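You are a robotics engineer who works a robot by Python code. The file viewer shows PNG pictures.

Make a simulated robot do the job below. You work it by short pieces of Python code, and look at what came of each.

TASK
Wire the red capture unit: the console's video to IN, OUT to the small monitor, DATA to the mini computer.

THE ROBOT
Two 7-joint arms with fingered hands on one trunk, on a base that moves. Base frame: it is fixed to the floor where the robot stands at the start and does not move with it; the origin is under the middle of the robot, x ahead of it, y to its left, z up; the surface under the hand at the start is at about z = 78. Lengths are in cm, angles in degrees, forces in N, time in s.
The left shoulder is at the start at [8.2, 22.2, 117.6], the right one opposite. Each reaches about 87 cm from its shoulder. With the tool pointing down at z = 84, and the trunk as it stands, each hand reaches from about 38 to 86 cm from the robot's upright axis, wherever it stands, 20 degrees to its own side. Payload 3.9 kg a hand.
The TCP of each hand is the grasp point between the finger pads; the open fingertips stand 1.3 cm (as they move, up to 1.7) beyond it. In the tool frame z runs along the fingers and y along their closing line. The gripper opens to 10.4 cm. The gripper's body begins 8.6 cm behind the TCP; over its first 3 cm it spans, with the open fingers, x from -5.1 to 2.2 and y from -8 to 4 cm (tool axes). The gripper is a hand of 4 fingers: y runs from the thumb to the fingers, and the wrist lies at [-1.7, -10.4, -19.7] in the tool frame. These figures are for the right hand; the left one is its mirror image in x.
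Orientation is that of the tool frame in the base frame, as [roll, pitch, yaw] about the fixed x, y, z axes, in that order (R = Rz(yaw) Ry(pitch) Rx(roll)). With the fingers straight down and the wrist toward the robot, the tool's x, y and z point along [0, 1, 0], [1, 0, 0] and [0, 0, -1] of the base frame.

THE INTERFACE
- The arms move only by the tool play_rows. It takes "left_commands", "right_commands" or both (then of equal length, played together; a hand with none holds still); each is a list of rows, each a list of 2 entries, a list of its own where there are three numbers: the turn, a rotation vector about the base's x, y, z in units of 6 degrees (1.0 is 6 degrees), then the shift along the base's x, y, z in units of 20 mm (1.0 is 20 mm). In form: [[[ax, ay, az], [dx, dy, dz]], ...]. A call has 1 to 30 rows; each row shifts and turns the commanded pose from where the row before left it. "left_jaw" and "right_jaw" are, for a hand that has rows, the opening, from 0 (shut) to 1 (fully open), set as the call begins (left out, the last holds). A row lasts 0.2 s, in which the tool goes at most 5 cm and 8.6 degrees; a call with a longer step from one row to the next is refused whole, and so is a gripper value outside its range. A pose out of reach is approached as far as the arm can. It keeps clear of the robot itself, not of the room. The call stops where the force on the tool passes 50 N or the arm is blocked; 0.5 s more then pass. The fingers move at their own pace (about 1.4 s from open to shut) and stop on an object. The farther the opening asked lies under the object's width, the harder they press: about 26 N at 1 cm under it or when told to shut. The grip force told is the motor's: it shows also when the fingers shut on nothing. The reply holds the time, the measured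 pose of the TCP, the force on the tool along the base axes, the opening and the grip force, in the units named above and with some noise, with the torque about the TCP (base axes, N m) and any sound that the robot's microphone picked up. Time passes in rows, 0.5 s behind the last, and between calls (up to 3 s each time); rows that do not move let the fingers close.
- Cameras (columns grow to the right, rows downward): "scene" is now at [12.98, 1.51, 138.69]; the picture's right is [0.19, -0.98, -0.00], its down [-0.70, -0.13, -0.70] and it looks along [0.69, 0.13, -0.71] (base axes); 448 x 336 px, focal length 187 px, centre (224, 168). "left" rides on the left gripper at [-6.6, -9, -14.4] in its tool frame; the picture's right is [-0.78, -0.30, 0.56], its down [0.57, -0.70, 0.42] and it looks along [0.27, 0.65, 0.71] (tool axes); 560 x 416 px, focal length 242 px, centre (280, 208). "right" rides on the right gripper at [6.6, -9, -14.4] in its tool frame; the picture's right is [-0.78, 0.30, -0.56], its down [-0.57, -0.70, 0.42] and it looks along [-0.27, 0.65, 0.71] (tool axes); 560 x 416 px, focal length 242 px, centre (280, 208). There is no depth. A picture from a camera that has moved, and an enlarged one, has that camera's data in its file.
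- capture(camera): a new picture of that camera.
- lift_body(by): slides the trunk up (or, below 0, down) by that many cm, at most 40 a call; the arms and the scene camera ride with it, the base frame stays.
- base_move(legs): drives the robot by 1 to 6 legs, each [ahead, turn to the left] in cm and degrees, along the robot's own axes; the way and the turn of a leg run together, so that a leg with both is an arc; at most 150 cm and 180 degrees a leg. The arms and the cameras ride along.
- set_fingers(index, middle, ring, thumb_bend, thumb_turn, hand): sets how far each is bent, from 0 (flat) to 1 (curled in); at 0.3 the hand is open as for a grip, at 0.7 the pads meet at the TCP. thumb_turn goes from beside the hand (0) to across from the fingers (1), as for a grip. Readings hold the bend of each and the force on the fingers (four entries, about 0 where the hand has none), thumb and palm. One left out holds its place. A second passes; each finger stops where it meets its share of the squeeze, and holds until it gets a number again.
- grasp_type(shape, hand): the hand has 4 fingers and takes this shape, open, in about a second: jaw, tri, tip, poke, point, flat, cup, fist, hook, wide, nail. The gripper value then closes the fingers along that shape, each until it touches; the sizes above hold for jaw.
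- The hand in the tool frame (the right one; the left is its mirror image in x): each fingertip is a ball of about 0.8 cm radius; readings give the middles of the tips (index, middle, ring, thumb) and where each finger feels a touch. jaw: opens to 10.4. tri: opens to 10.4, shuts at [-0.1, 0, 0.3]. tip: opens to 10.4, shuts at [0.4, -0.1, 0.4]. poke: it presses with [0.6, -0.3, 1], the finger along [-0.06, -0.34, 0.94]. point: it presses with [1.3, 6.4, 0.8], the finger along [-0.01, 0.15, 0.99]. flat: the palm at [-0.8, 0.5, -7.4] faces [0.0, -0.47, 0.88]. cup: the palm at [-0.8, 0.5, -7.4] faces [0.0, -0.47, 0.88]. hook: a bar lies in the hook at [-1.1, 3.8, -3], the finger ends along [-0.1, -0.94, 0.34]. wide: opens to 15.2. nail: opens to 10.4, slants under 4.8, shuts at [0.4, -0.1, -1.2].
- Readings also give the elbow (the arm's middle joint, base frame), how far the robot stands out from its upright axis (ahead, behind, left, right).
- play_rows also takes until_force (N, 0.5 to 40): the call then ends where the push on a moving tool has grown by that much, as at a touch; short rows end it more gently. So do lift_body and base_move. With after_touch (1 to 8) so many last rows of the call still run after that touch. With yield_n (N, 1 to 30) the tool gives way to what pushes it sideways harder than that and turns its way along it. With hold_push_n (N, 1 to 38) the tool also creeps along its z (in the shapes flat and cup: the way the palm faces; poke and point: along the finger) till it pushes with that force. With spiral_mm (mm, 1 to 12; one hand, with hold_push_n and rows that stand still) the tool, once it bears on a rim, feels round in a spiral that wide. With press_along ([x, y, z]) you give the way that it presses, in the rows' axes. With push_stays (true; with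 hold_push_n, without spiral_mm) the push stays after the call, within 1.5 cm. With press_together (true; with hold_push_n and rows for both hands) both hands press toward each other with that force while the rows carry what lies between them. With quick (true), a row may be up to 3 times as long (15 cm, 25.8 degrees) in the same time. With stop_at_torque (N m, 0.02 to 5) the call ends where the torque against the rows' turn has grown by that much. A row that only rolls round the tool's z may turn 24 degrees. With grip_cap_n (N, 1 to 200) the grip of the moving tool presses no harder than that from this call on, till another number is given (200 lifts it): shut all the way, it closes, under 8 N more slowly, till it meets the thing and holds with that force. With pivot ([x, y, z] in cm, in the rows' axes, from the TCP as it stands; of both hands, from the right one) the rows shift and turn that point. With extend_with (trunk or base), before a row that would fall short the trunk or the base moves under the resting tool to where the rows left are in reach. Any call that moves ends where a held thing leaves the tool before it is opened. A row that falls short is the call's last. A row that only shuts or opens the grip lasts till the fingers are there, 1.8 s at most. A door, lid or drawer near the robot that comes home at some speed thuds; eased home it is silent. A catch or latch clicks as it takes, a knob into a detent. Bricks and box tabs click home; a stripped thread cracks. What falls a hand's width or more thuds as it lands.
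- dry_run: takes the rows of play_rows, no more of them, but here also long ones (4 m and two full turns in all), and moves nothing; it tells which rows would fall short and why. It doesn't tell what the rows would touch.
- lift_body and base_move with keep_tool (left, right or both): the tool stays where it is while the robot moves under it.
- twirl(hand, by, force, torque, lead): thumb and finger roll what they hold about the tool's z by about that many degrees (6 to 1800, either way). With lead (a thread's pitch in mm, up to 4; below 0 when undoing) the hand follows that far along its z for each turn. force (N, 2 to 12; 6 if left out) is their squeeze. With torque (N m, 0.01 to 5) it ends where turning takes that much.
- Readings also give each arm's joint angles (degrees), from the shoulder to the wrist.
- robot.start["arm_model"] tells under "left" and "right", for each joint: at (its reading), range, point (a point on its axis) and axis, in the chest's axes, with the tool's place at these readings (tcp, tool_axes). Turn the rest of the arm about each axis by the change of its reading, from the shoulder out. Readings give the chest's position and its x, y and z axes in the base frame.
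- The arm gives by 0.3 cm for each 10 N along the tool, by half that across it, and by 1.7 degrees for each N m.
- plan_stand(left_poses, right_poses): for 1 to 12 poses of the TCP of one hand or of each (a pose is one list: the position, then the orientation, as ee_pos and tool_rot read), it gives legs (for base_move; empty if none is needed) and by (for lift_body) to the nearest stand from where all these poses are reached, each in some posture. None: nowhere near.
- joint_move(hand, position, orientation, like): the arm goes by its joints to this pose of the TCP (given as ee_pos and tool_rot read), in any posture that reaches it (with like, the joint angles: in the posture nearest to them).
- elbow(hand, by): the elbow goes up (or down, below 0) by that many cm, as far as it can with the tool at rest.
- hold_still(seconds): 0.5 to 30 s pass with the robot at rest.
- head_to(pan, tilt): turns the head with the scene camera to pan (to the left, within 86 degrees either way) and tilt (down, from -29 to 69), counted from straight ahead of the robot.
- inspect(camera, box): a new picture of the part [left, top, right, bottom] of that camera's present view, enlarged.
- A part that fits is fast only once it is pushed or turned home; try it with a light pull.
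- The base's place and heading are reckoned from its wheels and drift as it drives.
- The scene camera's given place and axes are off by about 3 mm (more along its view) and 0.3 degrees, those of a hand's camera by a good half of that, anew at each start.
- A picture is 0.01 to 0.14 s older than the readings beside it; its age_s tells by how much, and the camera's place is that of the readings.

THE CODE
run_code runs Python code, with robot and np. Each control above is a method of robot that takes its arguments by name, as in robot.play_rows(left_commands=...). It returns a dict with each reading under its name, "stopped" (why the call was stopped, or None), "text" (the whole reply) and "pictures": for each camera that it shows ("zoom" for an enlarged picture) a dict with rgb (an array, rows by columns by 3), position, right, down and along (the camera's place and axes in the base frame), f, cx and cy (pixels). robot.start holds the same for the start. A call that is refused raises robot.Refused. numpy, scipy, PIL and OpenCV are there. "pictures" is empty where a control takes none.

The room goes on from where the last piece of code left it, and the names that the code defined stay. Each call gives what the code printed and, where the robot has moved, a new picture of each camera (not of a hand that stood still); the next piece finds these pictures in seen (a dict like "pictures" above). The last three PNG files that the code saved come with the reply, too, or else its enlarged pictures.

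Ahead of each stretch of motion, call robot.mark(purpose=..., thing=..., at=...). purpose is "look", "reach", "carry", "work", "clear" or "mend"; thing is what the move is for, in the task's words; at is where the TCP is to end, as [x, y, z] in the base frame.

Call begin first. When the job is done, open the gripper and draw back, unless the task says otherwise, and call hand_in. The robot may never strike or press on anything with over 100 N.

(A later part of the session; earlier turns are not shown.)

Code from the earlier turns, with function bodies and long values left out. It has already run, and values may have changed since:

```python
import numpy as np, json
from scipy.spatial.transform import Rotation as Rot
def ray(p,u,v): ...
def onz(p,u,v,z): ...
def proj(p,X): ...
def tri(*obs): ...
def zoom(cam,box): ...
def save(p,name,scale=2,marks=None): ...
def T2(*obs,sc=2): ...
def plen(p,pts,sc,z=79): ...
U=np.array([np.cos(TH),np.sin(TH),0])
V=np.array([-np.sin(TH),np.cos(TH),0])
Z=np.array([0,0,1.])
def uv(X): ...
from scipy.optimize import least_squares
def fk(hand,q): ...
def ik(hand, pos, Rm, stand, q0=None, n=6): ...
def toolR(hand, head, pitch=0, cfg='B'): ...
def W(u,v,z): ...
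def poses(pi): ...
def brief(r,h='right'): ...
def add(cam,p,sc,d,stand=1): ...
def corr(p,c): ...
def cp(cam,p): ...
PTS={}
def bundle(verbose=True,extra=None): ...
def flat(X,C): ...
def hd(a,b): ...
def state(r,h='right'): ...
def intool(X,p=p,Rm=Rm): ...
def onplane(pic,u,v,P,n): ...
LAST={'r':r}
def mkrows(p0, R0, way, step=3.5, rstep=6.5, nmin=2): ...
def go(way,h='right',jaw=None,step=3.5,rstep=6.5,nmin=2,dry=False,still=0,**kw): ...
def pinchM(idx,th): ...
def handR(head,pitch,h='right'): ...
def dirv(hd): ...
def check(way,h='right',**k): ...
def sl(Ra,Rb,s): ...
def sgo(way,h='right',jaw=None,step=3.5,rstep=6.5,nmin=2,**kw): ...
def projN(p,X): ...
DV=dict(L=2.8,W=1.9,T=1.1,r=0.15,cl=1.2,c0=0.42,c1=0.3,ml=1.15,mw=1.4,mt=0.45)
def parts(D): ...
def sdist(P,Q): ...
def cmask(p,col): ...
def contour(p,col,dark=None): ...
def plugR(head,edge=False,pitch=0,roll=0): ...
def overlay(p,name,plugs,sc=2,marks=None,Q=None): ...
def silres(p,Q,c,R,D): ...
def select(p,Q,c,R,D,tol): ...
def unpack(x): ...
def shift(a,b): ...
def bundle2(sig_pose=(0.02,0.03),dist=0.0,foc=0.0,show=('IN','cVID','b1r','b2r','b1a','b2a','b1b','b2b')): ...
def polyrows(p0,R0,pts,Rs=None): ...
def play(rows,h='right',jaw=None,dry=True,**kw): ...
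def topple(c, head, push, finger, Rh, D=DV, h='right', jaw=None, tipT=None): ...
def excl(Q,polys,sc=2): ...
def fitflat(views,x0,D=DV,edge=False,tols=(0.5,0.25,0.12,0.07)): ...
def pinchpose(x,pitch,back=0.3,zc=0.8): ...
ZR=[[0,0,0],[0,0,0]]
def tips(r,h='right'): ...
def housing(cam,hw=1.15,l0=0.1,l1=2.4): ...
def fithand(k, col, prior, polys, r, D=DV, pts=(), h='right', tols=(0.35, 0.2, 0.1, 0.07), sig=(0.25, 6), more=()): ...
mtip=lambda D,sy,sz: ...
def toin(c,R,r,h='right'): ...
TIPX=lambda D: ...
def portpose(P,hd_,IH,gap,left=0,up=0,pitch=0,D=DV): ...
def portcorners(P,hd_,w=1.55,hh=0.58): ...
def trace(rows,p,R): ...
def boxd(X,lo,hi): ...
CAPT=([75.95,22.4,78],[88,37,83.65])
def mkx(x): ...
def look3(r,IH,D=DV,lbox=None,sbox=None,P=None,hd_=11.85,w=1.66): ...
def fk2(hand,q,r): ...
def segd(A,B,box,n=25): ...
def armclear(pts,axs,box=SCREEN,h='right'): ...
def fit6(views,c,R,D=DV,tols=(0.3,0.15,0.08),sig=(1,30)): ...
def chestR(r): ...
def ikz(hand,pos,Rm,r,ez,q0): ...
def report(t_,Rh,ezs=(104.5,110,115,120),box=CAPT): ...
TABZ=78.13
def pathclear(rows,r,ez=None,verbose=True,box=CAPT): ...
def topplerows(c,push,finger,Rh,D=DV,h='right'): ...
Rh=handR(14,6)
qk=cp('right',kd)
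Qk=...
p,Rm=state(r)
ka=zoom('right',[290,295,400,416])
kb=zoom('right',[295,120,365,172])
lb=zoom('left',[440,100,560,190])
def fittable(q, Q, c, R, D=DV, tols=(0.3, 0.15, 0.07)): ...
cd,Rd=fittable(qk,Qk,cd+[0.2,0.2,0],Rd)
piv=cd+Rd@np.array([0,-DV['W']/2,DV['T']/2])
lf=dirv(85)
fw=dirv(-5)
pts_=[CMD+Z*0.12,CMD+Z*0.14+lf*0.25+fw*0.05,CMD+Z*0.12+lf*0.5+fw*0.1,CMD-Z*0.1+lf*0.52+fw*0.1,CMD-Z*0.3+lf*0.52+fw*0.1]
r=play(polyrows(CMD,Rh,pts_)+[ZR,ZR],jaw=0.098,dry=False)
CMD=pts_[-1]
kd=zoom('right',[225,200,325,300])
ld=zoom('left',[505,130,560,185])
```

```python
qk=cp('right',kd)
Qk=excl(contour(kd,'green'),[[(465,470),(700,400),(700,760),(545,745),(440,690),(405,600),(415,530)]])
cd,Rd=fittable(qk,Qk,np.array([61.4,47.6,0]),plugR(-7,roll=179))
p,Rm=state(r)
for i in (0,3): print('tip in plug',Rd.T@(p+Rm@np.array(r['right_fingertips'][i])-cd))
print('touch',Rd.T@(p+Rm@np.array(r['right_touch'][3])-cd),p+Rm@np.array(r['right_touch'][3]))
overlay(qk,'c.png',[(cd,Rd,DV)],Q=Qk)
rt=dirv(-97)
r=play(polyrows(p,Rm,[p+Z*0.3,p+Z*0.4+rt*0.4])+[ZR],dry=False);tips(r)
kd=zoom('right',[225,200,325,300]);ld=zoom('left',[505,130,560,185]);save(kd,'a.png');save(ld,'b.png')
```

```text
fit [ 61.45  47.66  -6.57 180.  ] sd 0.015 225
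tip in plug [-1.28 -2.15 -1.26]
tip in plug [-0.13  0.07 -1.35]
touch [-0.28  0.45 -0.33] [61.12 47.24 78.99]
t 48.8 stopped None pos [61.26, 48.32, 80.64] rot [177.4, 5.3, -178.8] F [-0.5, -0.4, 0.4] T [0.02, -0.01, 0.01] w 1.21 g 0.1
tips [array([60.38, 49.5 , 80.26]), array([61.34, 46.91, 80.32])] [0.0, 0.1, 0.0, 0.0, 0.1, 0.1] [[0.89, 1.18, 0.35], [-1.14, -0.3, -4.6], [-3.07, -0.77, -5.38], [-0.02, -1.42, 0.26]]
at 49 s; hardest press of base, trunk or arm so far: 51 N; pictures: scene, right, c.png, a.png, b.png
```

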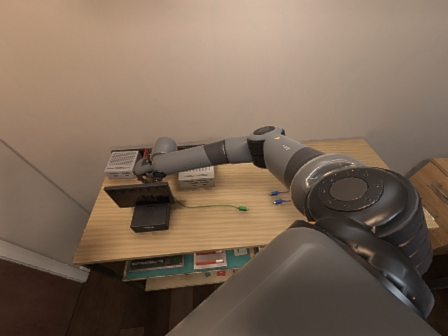

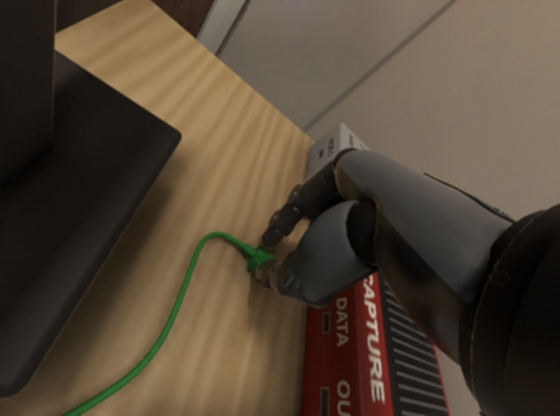

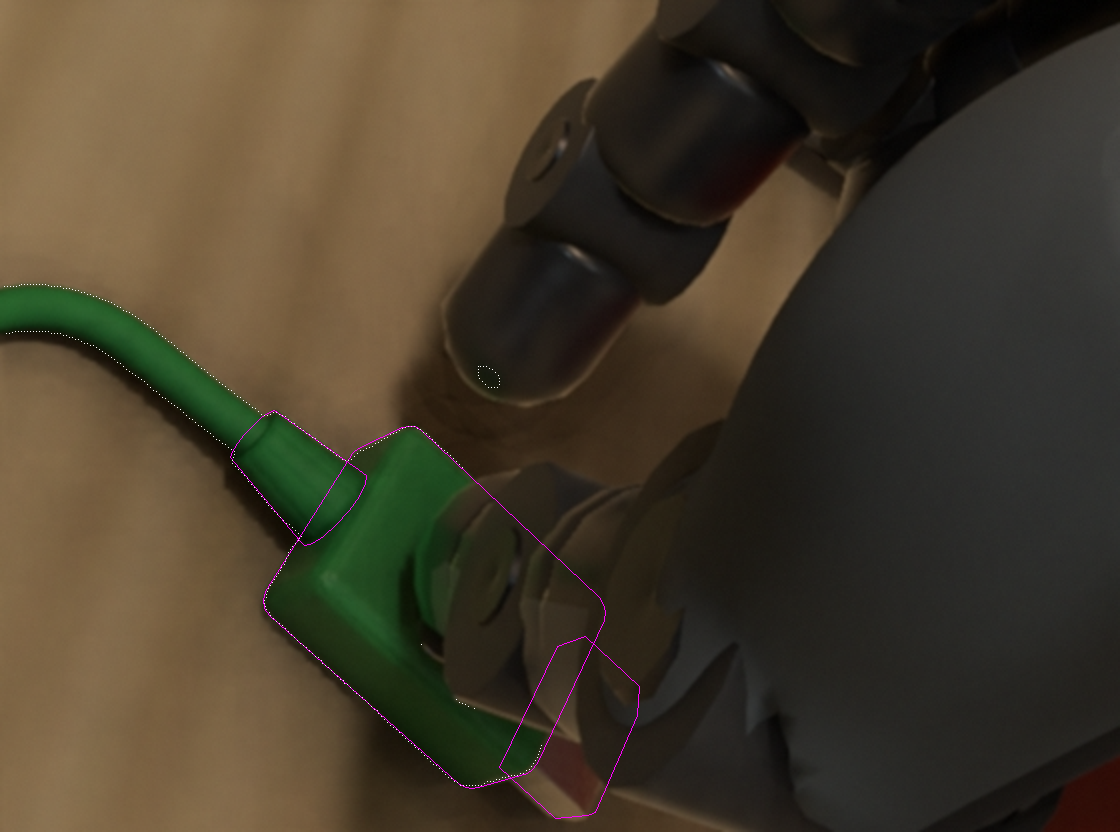

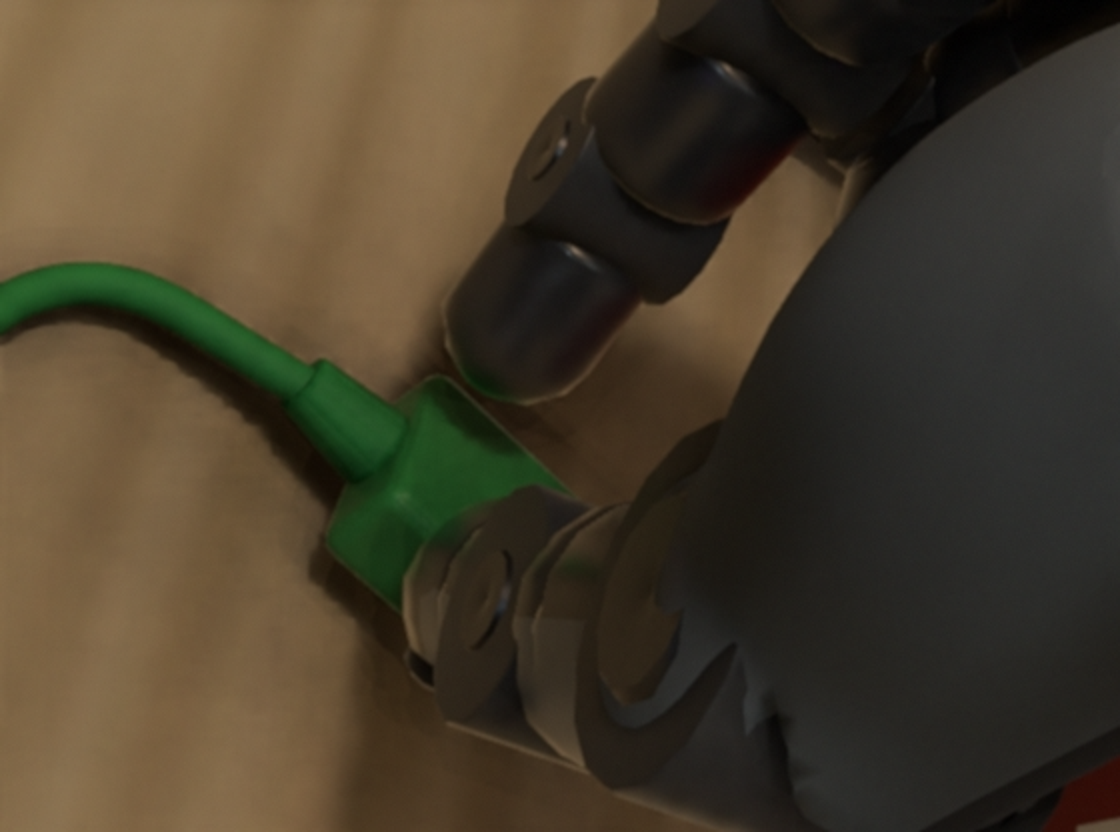

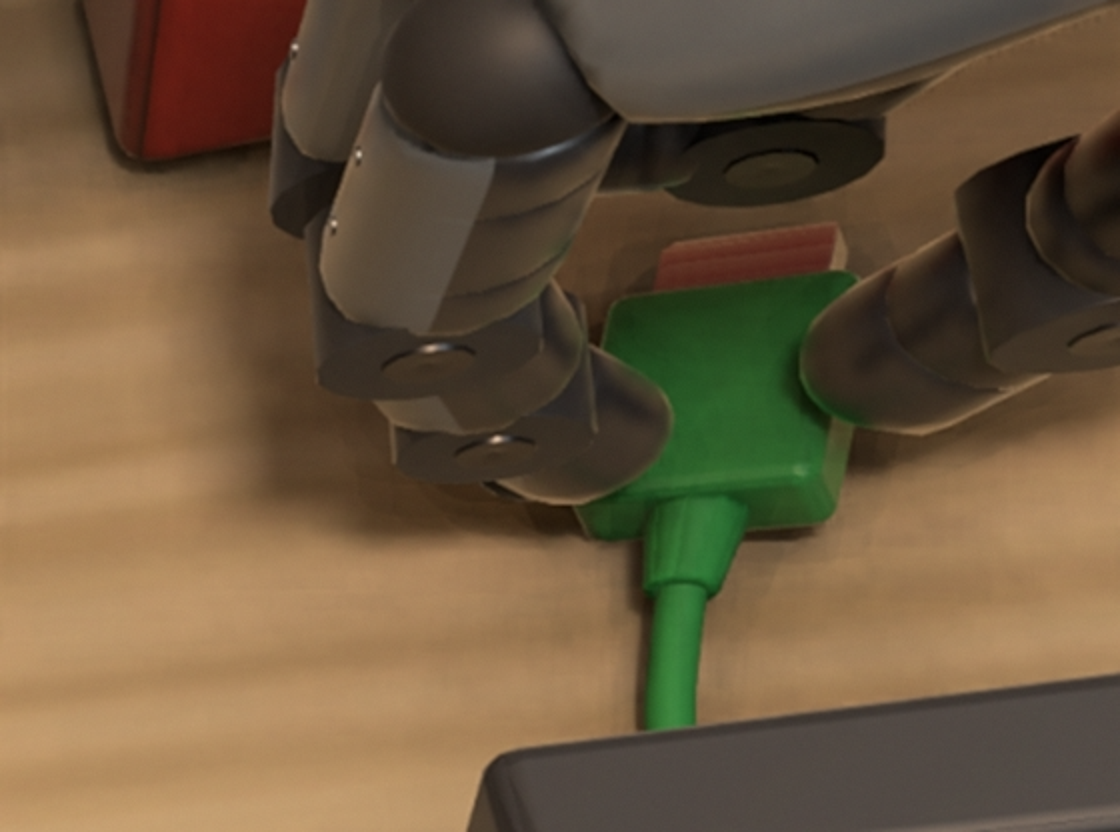

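```python
TABZ=78.02
qk=cp('right',kd)
Qk=excl(contour(kd,'green'),[[(440,280),(620,280),(620,410),(500,410),(450,368)],[(400,610),(400,545),(510,478),(580,485),(700,400),(700,760),(400,760)]])
cd,Rd=fittable(qk,Qk,np.array([61.5,48.1,0]),plugR(-7,roll=160))
p,Rm=state(r);piv=cd+Rd@np.array([0,-DV['W']/2,DV['T']/2]);hdp=Rot.from_matrix(Rd).as_euler('ZYX',degrees=True)[0];rt=dirv(hdp-90);fw=dirv(hdp)
def rel(r):
    p,Rm=state(r)
    for i in (0,3):
        X=p+Rm@np.array(r['right_fingertips'][i])-piv;print('along %.2f right %.2f up %.2f'%(X@fw,X@rt,X[2]))
rel(r)
pts_=[p-Z*0.25+rt*0.08+fw*0.12,p-Z*0.5+rt*0.16+fw*0.25,p-Z*0.7+rt*0.2+fw*0.25,p-Z*0.85+rt*0.2+fw*0.25]
print(pathclear(polyrows(p,Rm,pts_+[pts_[-1]-Z*0.7]),r,verbose=False).min(0)[3:])
r=play(polyrows(p,Rm,pts_)+[ZR,ZR],dry=False);CMD=pts_[-1];tips(r);rel(r);print(CMD,r.get('right_mean force'),r.get('right_touch'))
kd=zoom('right',[225,200,325,300]);ld=zoom('left',[505,130,560,185]);save(kd,'a.png');save(ld,'b.png')
```

```text
fit [ 61.71  48.08  -5.55 163.31] sd 0.014 164
along -1.46 right -0.50 up 2.24
along -0.25 right 1.98 up 2.30
[2.02 0.43 1.74 1.86 4.33]
t 50.1 stopped None pos [61.49, 48.23, 80.19] rot [177.1, 5.2, -178.7] F [0.4, 0.0, 5.6] T [0.07, 0.03, 0.03] w 0.88 g 0.0
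tips [array([60.69, 49.3 , 79.78]), array([61.57, 46.83, 79.86])] [5.1, 0.1, 0.0, 0.0, 0.1, 0.0] [[0.81, 1.07, 0.39], [-1.14, -0.3, -4.6], [-3.07, -0.77, -5.38], [-0.02, -1.42, 0.26]]
along -1.13 right -0.33 up 1.76
along -0.01 right 2.05 up 1.84
[61.49 48.1  79.79] [0.01, -0.59, 4.85] [[0.78, 1.01, 1.07], None, None, None]
at 50 s; hardest press of base, trunk or arm so far: 51 N; pictures: scene, right, a.png, b.png
```

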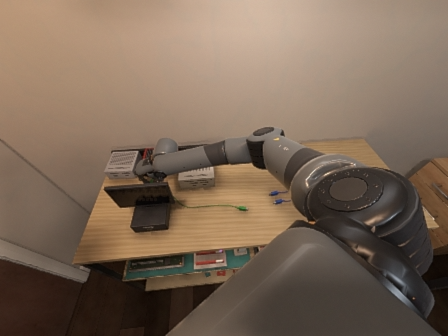

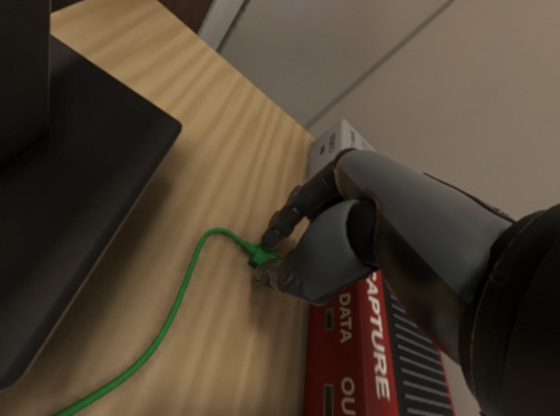

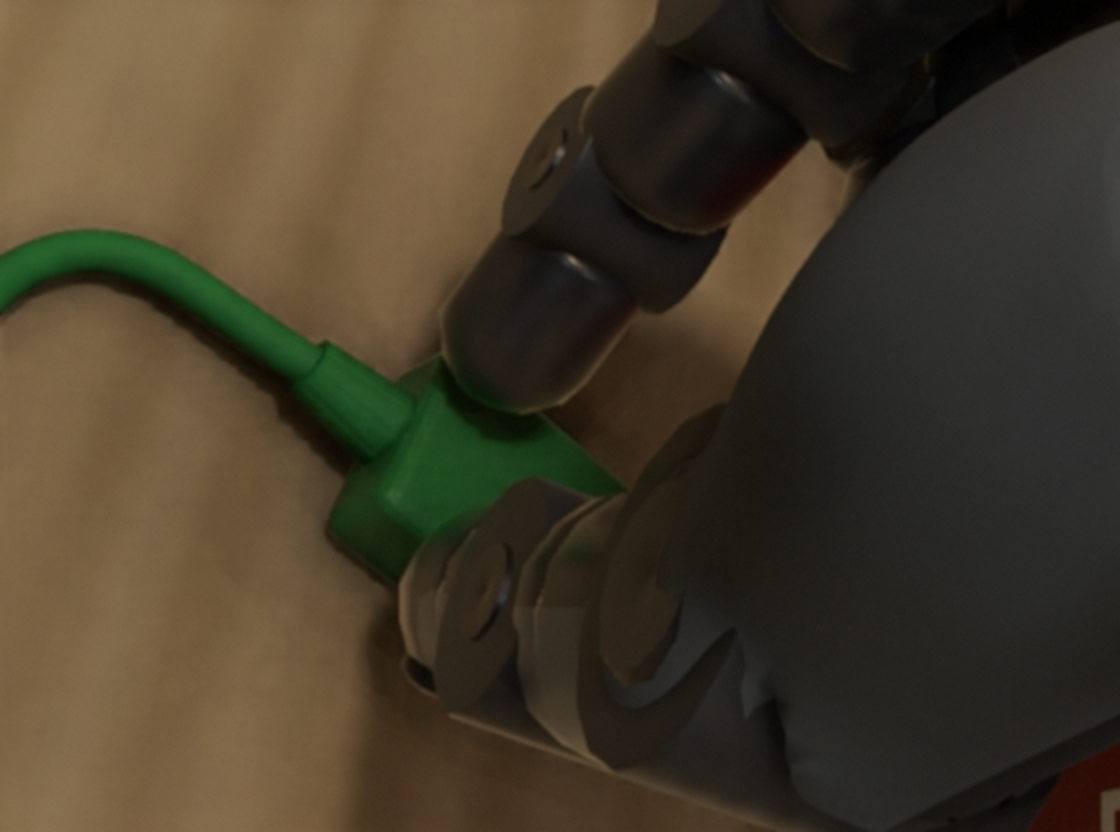

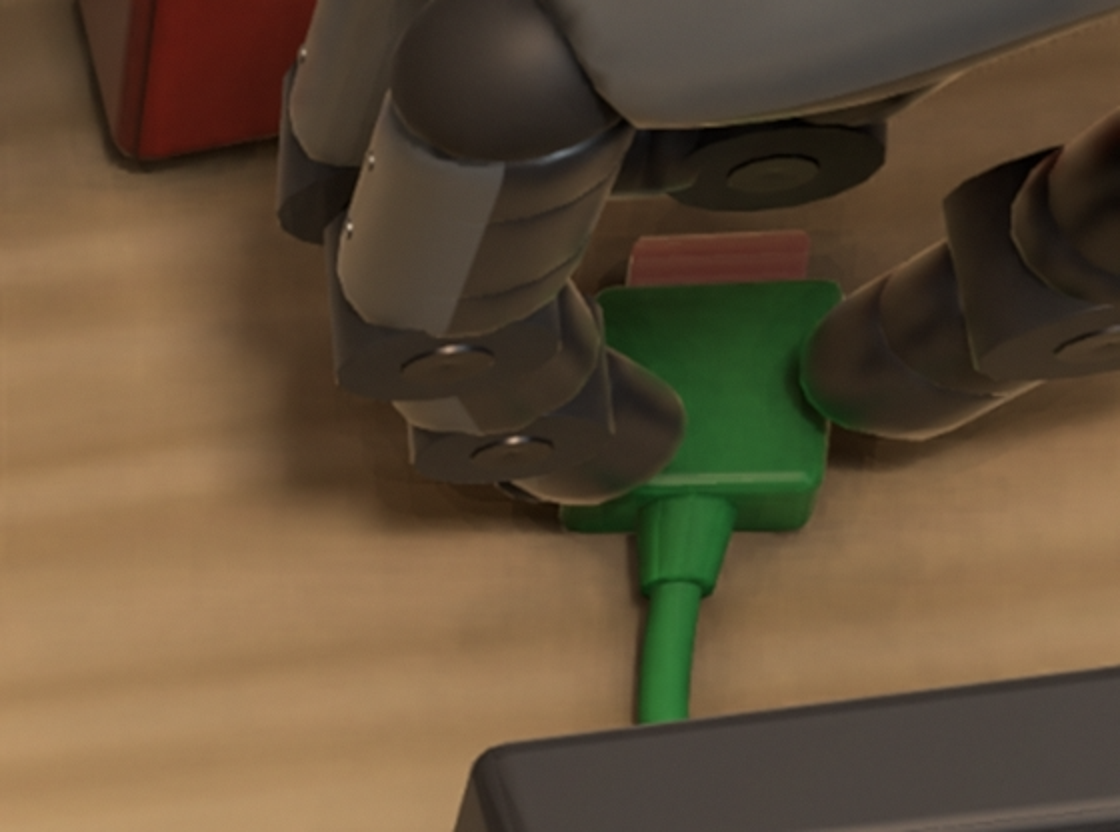

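```python
p,Rm=state(r);IXt=np.array(r['right_fingertips'][0]);X0=CMD+Rh@IXt
n=7;pts_=[];Rs=[]
for i in range(1,n+1):
    s_=i/n;Ri=Rot.from_euler('z',18*s_,degrees=True).as_matrix()@Rh
    Xi=X0+V*2.6*s_-U*0.2*s_+Z*0.1
    pts_.append(Xi-Ri@IXt);Rs.append(Ri)
rows=polyrows(CMD,Rh,pts_,Rs)
MINI=([74.4,39.9,78],[86.5,52,84.1])
o=pathclear(rows,r);print(pathclear(rows,r,verbose=False,box=MINI)[:,4].round(1))
r=play(rows+[ZR,ZR]);CMD=pts_[-1];RC=Rs[-1];tips(r);print(CMD,r.get('right_mean force'),r.get('right_touch'),r['right_elbow'])
kd=zoom('right',[225,200,325,300]);ld=zoom('left',[490,125,560,185]);save(kd,'a.png');save(ld,'b.png')
```

```text
u v z cam knuckle forearm disc wrist
[[70.8 33.6 80.3  2.6  0.5  2.6  2.5  5. ]
 [70.8 34.  80.3  3.1  0.6  3.2  3.   5.6]
 [70.8 34.4 80.3  3.5  0.8  3.8  3.6  6.2]
 [70.9 34.8 80.3  4.   0.9  4.5  4.3  6.9]
 [70.9 35.2 80.3  4.6  0.9  5.1  5.1  7.5]
 [70.9 35.6 80.3  5.1  0.9  5.7  6.   8.2]
 [70.9 36.  80.3  5.6  0.9  6.1  6.9  8.9]]
[3.6 3.2 2.6 2.  1.4 0.8 0.2]
t 52.3 stopped None pos [61.09, 50.8, 80.12] rot [177.4, 5.4, -160.9] F [0.5, -0.4, 2.3] T [-0.02, -0.01, 0.0] w 1.14 g 0.0
tips [array([59.99, 51.73, 79.7 ]), array([61.61, 49.4 , 79.7 ])] [1.2, 0.0, 0.0, 0.0, 2.7, 0.0] [[0.77, 1.22, 0.4], [-1.14, -0.3, -4.6], [-3.07, -0.77, -5.38], [0.01, -1.51, 0.35]]
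[61.   50.88 79.89] [0.41, -1.45, 2.78] [[0.77, 0.81, 0.96], None, None, [0.06, -1.11, 0.94]] [52.04, 9.74, 112.21]
at 52 s; hardest press of base, trunk or arm so far: 51 N; pictures: scene, right, a.png, b.png
```

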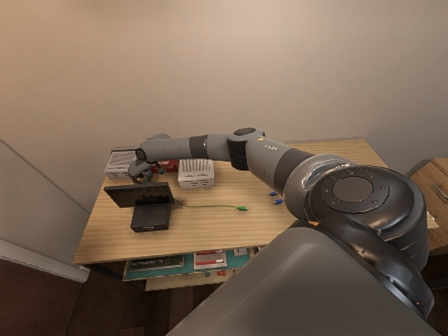

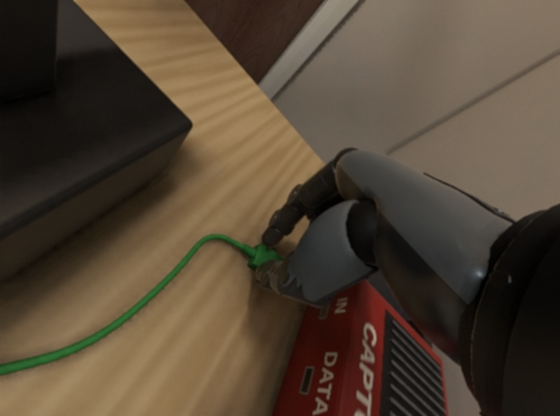

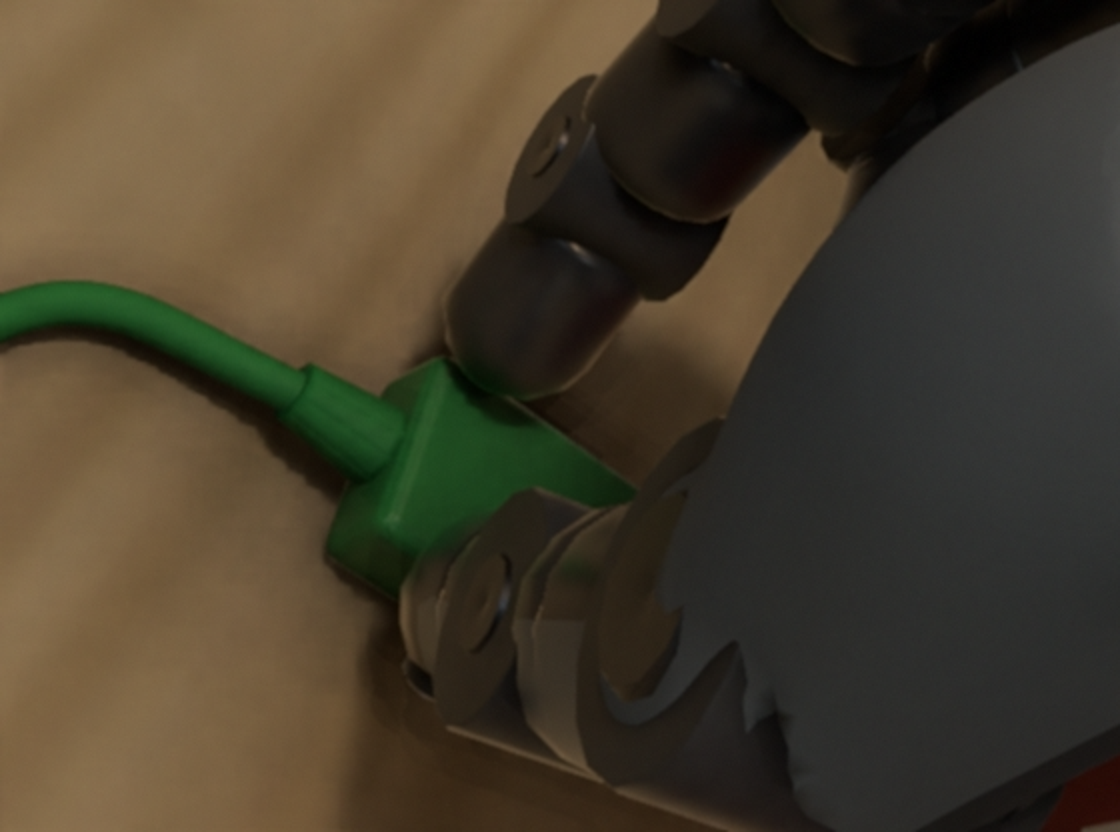

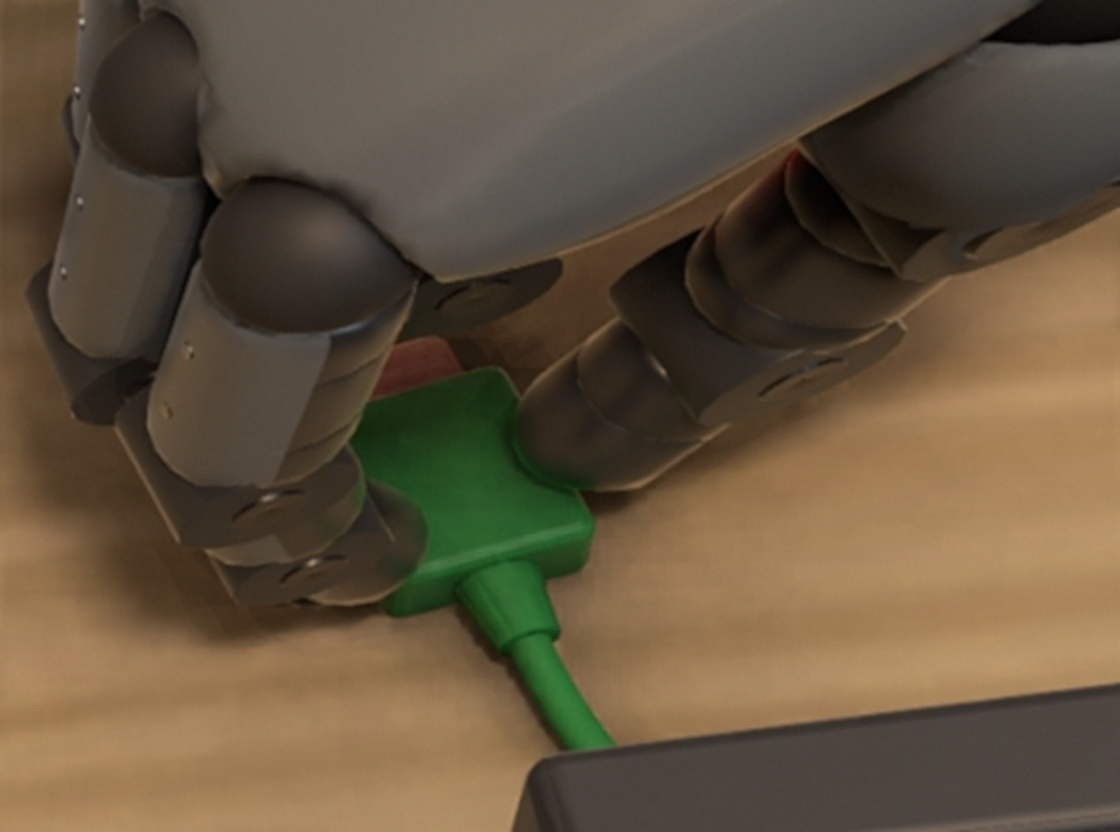

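```python
rt=dirv(-68)
r=play(polyrows(CMD,RC,[CMD-Z*0.25+rt*0.15,CMD-Z*0.5+rt*0.3]),dry=False);CMD=CMD-Z*0.5+rt*0.3;tips(r)
ax=dirv(30)
Rs=[Rot.from_rotvec(-ax*np.radians(a)).as_matrix()@RC for a in (1,2,3,4)]
pts_=[CMD-Z*d+rt*0.05*i for i,d in enumerate((0.35,0.65,0.9,1.05))]
r=play(polyrows(CMD,RC,pts_,Rs)+[ZR,ZR],jaw=0.165,dry=False);CMD=pts_[-1];RC=Rs[-1];tips(r);print(CMD,r.get('right_mean force'),r.get('right_touch'))
kd=zoom('right',[225,200,325,300]);ld=zoom('left',[490,125,560,185]);save(kd,'a.png');save(ld,'b.png')
```

```text
t 53.2 stopped None pos [61.16, 50.71, 79.99] rot [177.0, 5.5, -160.9] F [0.4, -0.9, 11.2] T [-0.04, 0.03, 0.03] w 0.9 g 0.1
tips [array([60.05, 51.7 , 79.62]), array([61.62, 49.45, 79.66])] [5.5, 0.0, 0.0, 0.0, 6.9, 0.0] [[0.76, 1.28, 0.37], [-1.14, -0.3, -4.6], [-3.07, -0.77, -5.38], [0.01, -1.36, 0.26]]
t 54.8 stopped None pos [61.04, 50.98, 79.35] rot [-179.8, 5.9, -160.5] F [-2.8, 2.9, 14.1] T [0.17, 0.29, -0.03] w 1.99 g 7.5
tips [array([59.82, 52.07, 78.99]), array([61.78, 49.5 , 79.2 ])] [23.2, 0.0, 0.0, 0.1, 7.9, 0.0] [[0.82, 1.44, 0.27], [-1.07, -0.37, -5.18], [-3.08, -0.73, -6.05], [-0.19, -1.64, 0.18]]
[61.17 50.47 78.34] [-2.59, 2.32, 15.08] [[1.07, 1.32, 0.9], None, None, [-0.01, -0.98, 0.23]]
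at 55 s; hardest press of base, trunk or arm so far: 51 N; pictures: scene, right, a.png, b.png
```

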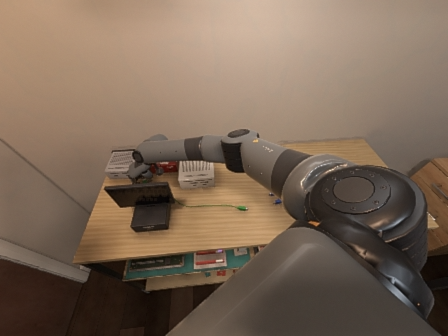

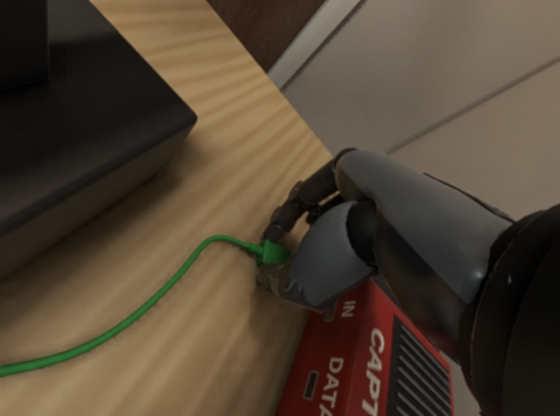

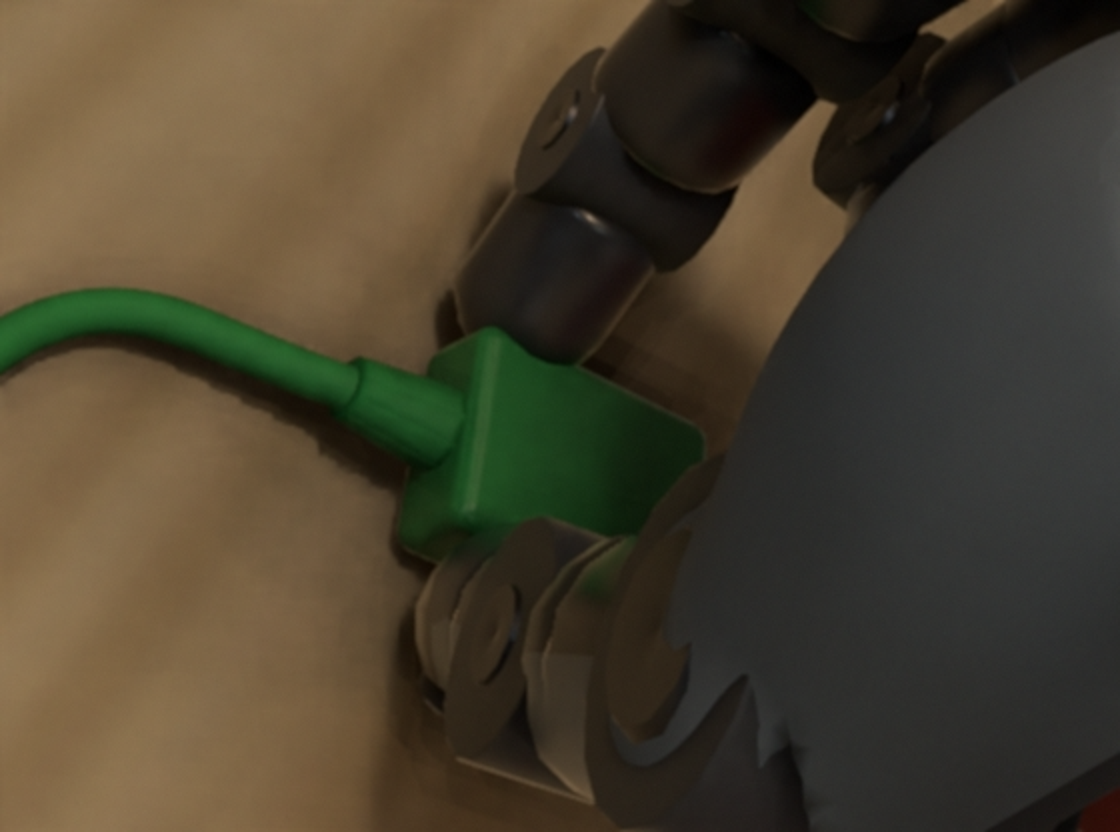

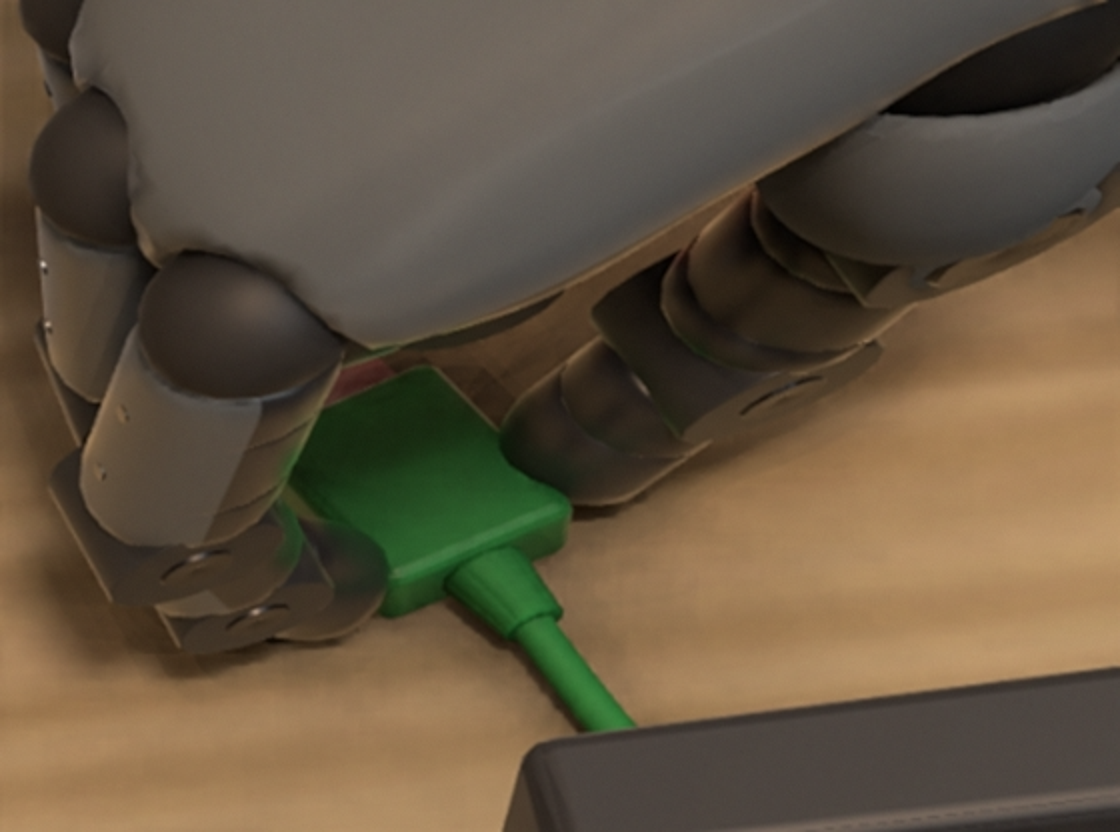

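```python
qk=cp('right',kd);ql=cp('left',ld)
Qk=excl(contour(kd,'green'),[[(505,300),(620,280),(600,362),(560,372),(510,345)],[(425,570),(450,535),(540,505),(640,520),(700,455),(760,440),(760,760),(400,760)]])
Ql=excl(contour(ld,'green'),[[(200,300),(340,380),(300,480),(395,540),(392,605),(200,700)],[(495,420),(700,300),(700,500),(565,500),(490,465)],[(300,300),(450,300),(450,355),(300,360)]])
p,Rm=state(r)
for tz in (78.02,78.2):
    TABZ=tz;cd,Rd=fittable(qk,Qk,np.array([61.5,51.2,0]),plugR(30,roll=179),tols=(0.5,0.25,0.12,0.07))
    for i in (0,3): print('tip in plug',Rd.T@(p+Rm@np.array(r['right_fingertips'][i])-cd))
    print('touch',Rd.T@(p+Rm@np.array(r['right_touch'][3])-cd))
c6,R6=fit6([(qk,Qk),(ql,Ql)],cd,Rd)
for i in (0,3): print('tip in plug',R6.T@(p+Rm@np.array(r['right_fingertips'][i])-c6))
overlay(qk,'a.png',[(c6,R6,DV)],Q=Qk);overlay(ql,'b.png',[(c6,R6,DV)],Q=Ql)
```

```text
fit [ 61.31  51.19  31.88 176.25] sd 0.017 176
tip in plug [-0.8  -1.51 -0.48]
tip in plug [-0.48  1.72 -0.47]
touch [-0.51  1.03 -0.45]
fit [ 61.26  51.02  31.6  174.17] sd 0.017 177
tip in plug [-0.67 -1.63 -0.33]
tip in plug [-0.35  1.6  -0.21]
touch [-0.38  0.91 -0.21]
dx [-0.14 -0.01 -0.12  3.42  2.45  0.36] sd [0.01 0.01 0.01 0.99 0.72 0.18] c [61.12 51.02 78.7 ] hpr [ 31.97  -0.28 178.37] lowest 78.14274703532743
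tip in plug [-0.54 -1.58 -0.33]
tip in plug [-0.24  1.65 -0.45]
at 55 s; hardest press of base, trunk or arm so far: 51 N; pictures: a.png, b.png
```

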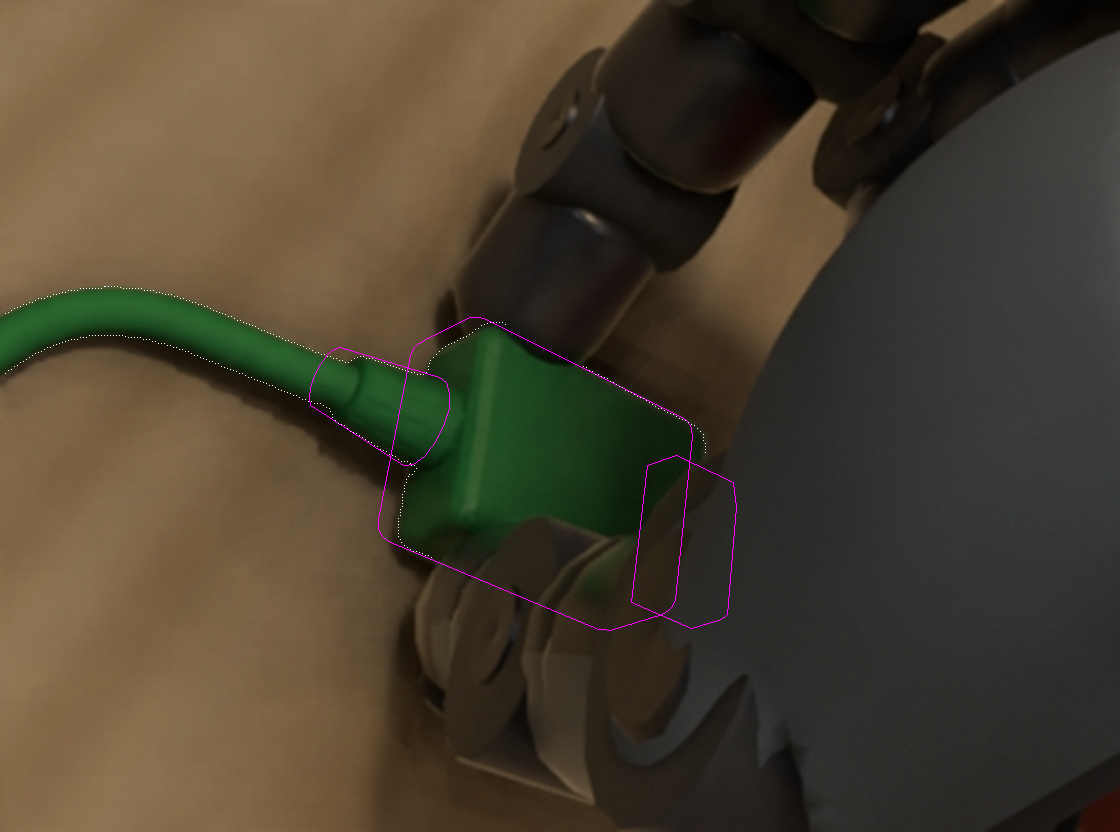

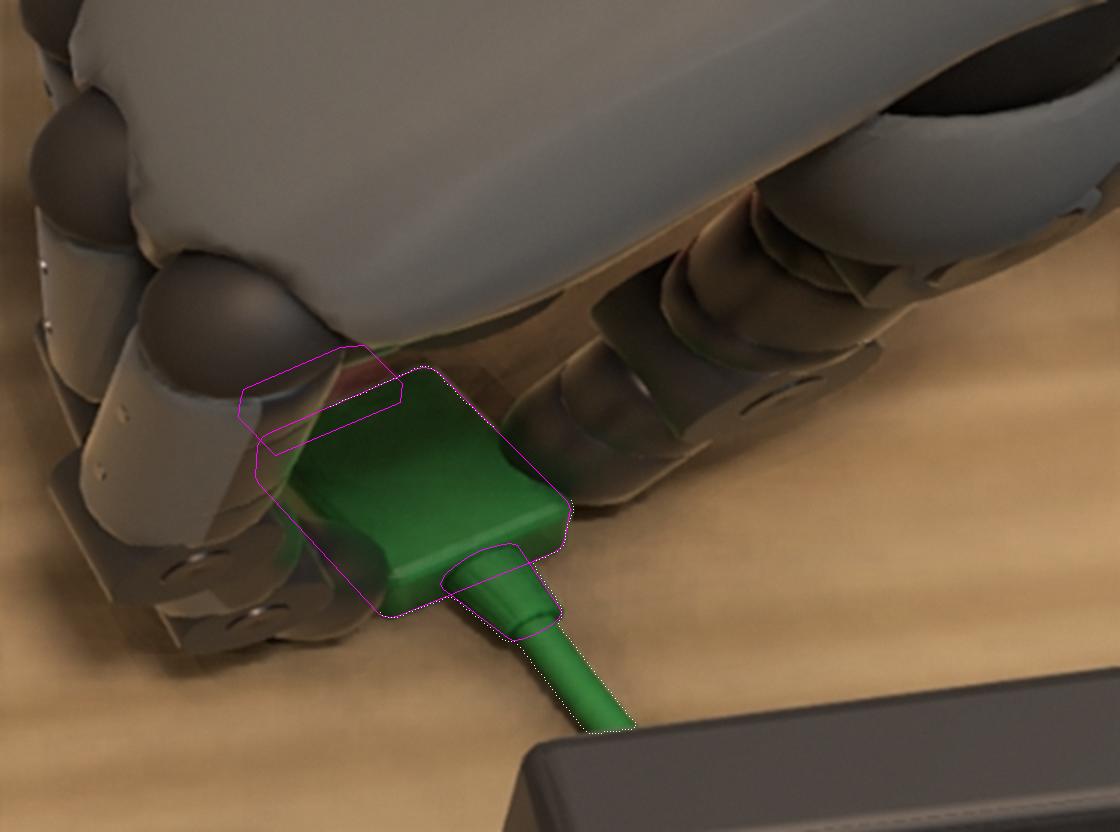

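```python
FLIP=np.diag([1,-1,-1.])
IH=toin(cd,Rd@FLIP,r)
r=play([ZR,ZR],jaw=0.0,grip_cap_n=14,dry=False);tips(r)
def cgo(way,step=1.0,rstep=3.5,nmin=2,still=0,box=CAPT,run=True,**kw):
    global CMD,RC
    rows=mkrows(CMD,RC,way,step,rstep,nmin)
    rr=dict(LAST['r']);rr['right_ee_pos']=list(CMD);rr['right_tool_rot']=list(Rot.from_matrix(RC).as_euler('xyz',degrees=True))
    o=pathclear(rows,rr,verbose=False,box=box);print('min cam,knuckle,forearm,disc,wrist',o.min(0)[3:],len(rows))
    if not run: return o
    if o[:,[3,5,6,7]].min()<0.9: raise RuntimeError('too near the screen')
    r=play(rows+[ZR]*still,**kw)
    if r['stopped']: CMD,RC=state(r)
    else: CMD,RC=np.array(way[-1][0],float),way[-1][1]
    for l in r['text'].split('\n'):
        if any(w in l for w in('lean','click','sound','heard','thud','short')): print('!!',l)
    return r
t_,Rh=portpose(PTS['IN'],11.85,IH,0.8,0,0)
p,Rm=state(r)
robot.mark(purpose='carry',thing='green video plug to IN',at=list(t_))
r=cgo([(p+Z*0.9-V*0.3,sl(RC,Rh,0.15)),(t_,Rh)]);tips(r);print(t_,r.get('right_touch'))
kp=zoom('right',[225,200,325,300]);ka=zoom('right',[270,295,400,416]);lp=zoom('left',[500,112,560,160])
save(kp,'a.png');save(ka,'b.png');save(lp,'c.png')
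```

```text
t 55.3 stopped None pos [61.05, 50.96, 79.37] rot [-179.9, 5.9, -160.5] F [-3.3, 2.7, 15.9] T [0.19, 0.24, -0.01] w 1.91 g 14.6
tips [array([59.83, 52.05, 79.01]), array([61.68, 49.57, 79.16])] [27.2, 0.0, 0.0, 0.0, 11.6, 0.1] [[0.82, 1.44, 0.27], [-1.09, -0.19, -5.71], [-3.09, -0.61, -6.31], [-0.11, -1.52, 0.23]]
min cam,knuckle,forearm,disc,wrist [3.73 0.81 3.56 3.59 6.12] 10
t 57.8 stopped None pos [63.32, 50.06, 81.37] rot [174.7, 4.5, 178.9] F [-0.2, 0.3, -0.7] T [0.01, 0.01, -0.02] w 1.7 g 14.1
tips [array([62.59, 51.55, 80.99]), array([63.43, 48.57, 81.01])] [13.0, 0.0, 0.1, 0.0, 12.9, 0.0] [[0.79, 1.44, 0.45], [-1.09, -0.19, -5.71], [-2.95, -0.46, -6.44], [-0.11, -1.52, 0.23]]
[63.05 50.1  81.38] [[0.64, 0.91, 0.35], None, None, [0.1, -0.99, 0.18]]
at 58 s; hardest press of base, trunk or arm so far: 51 N; pictures: scene, right, a.png, b.png, c.png
```

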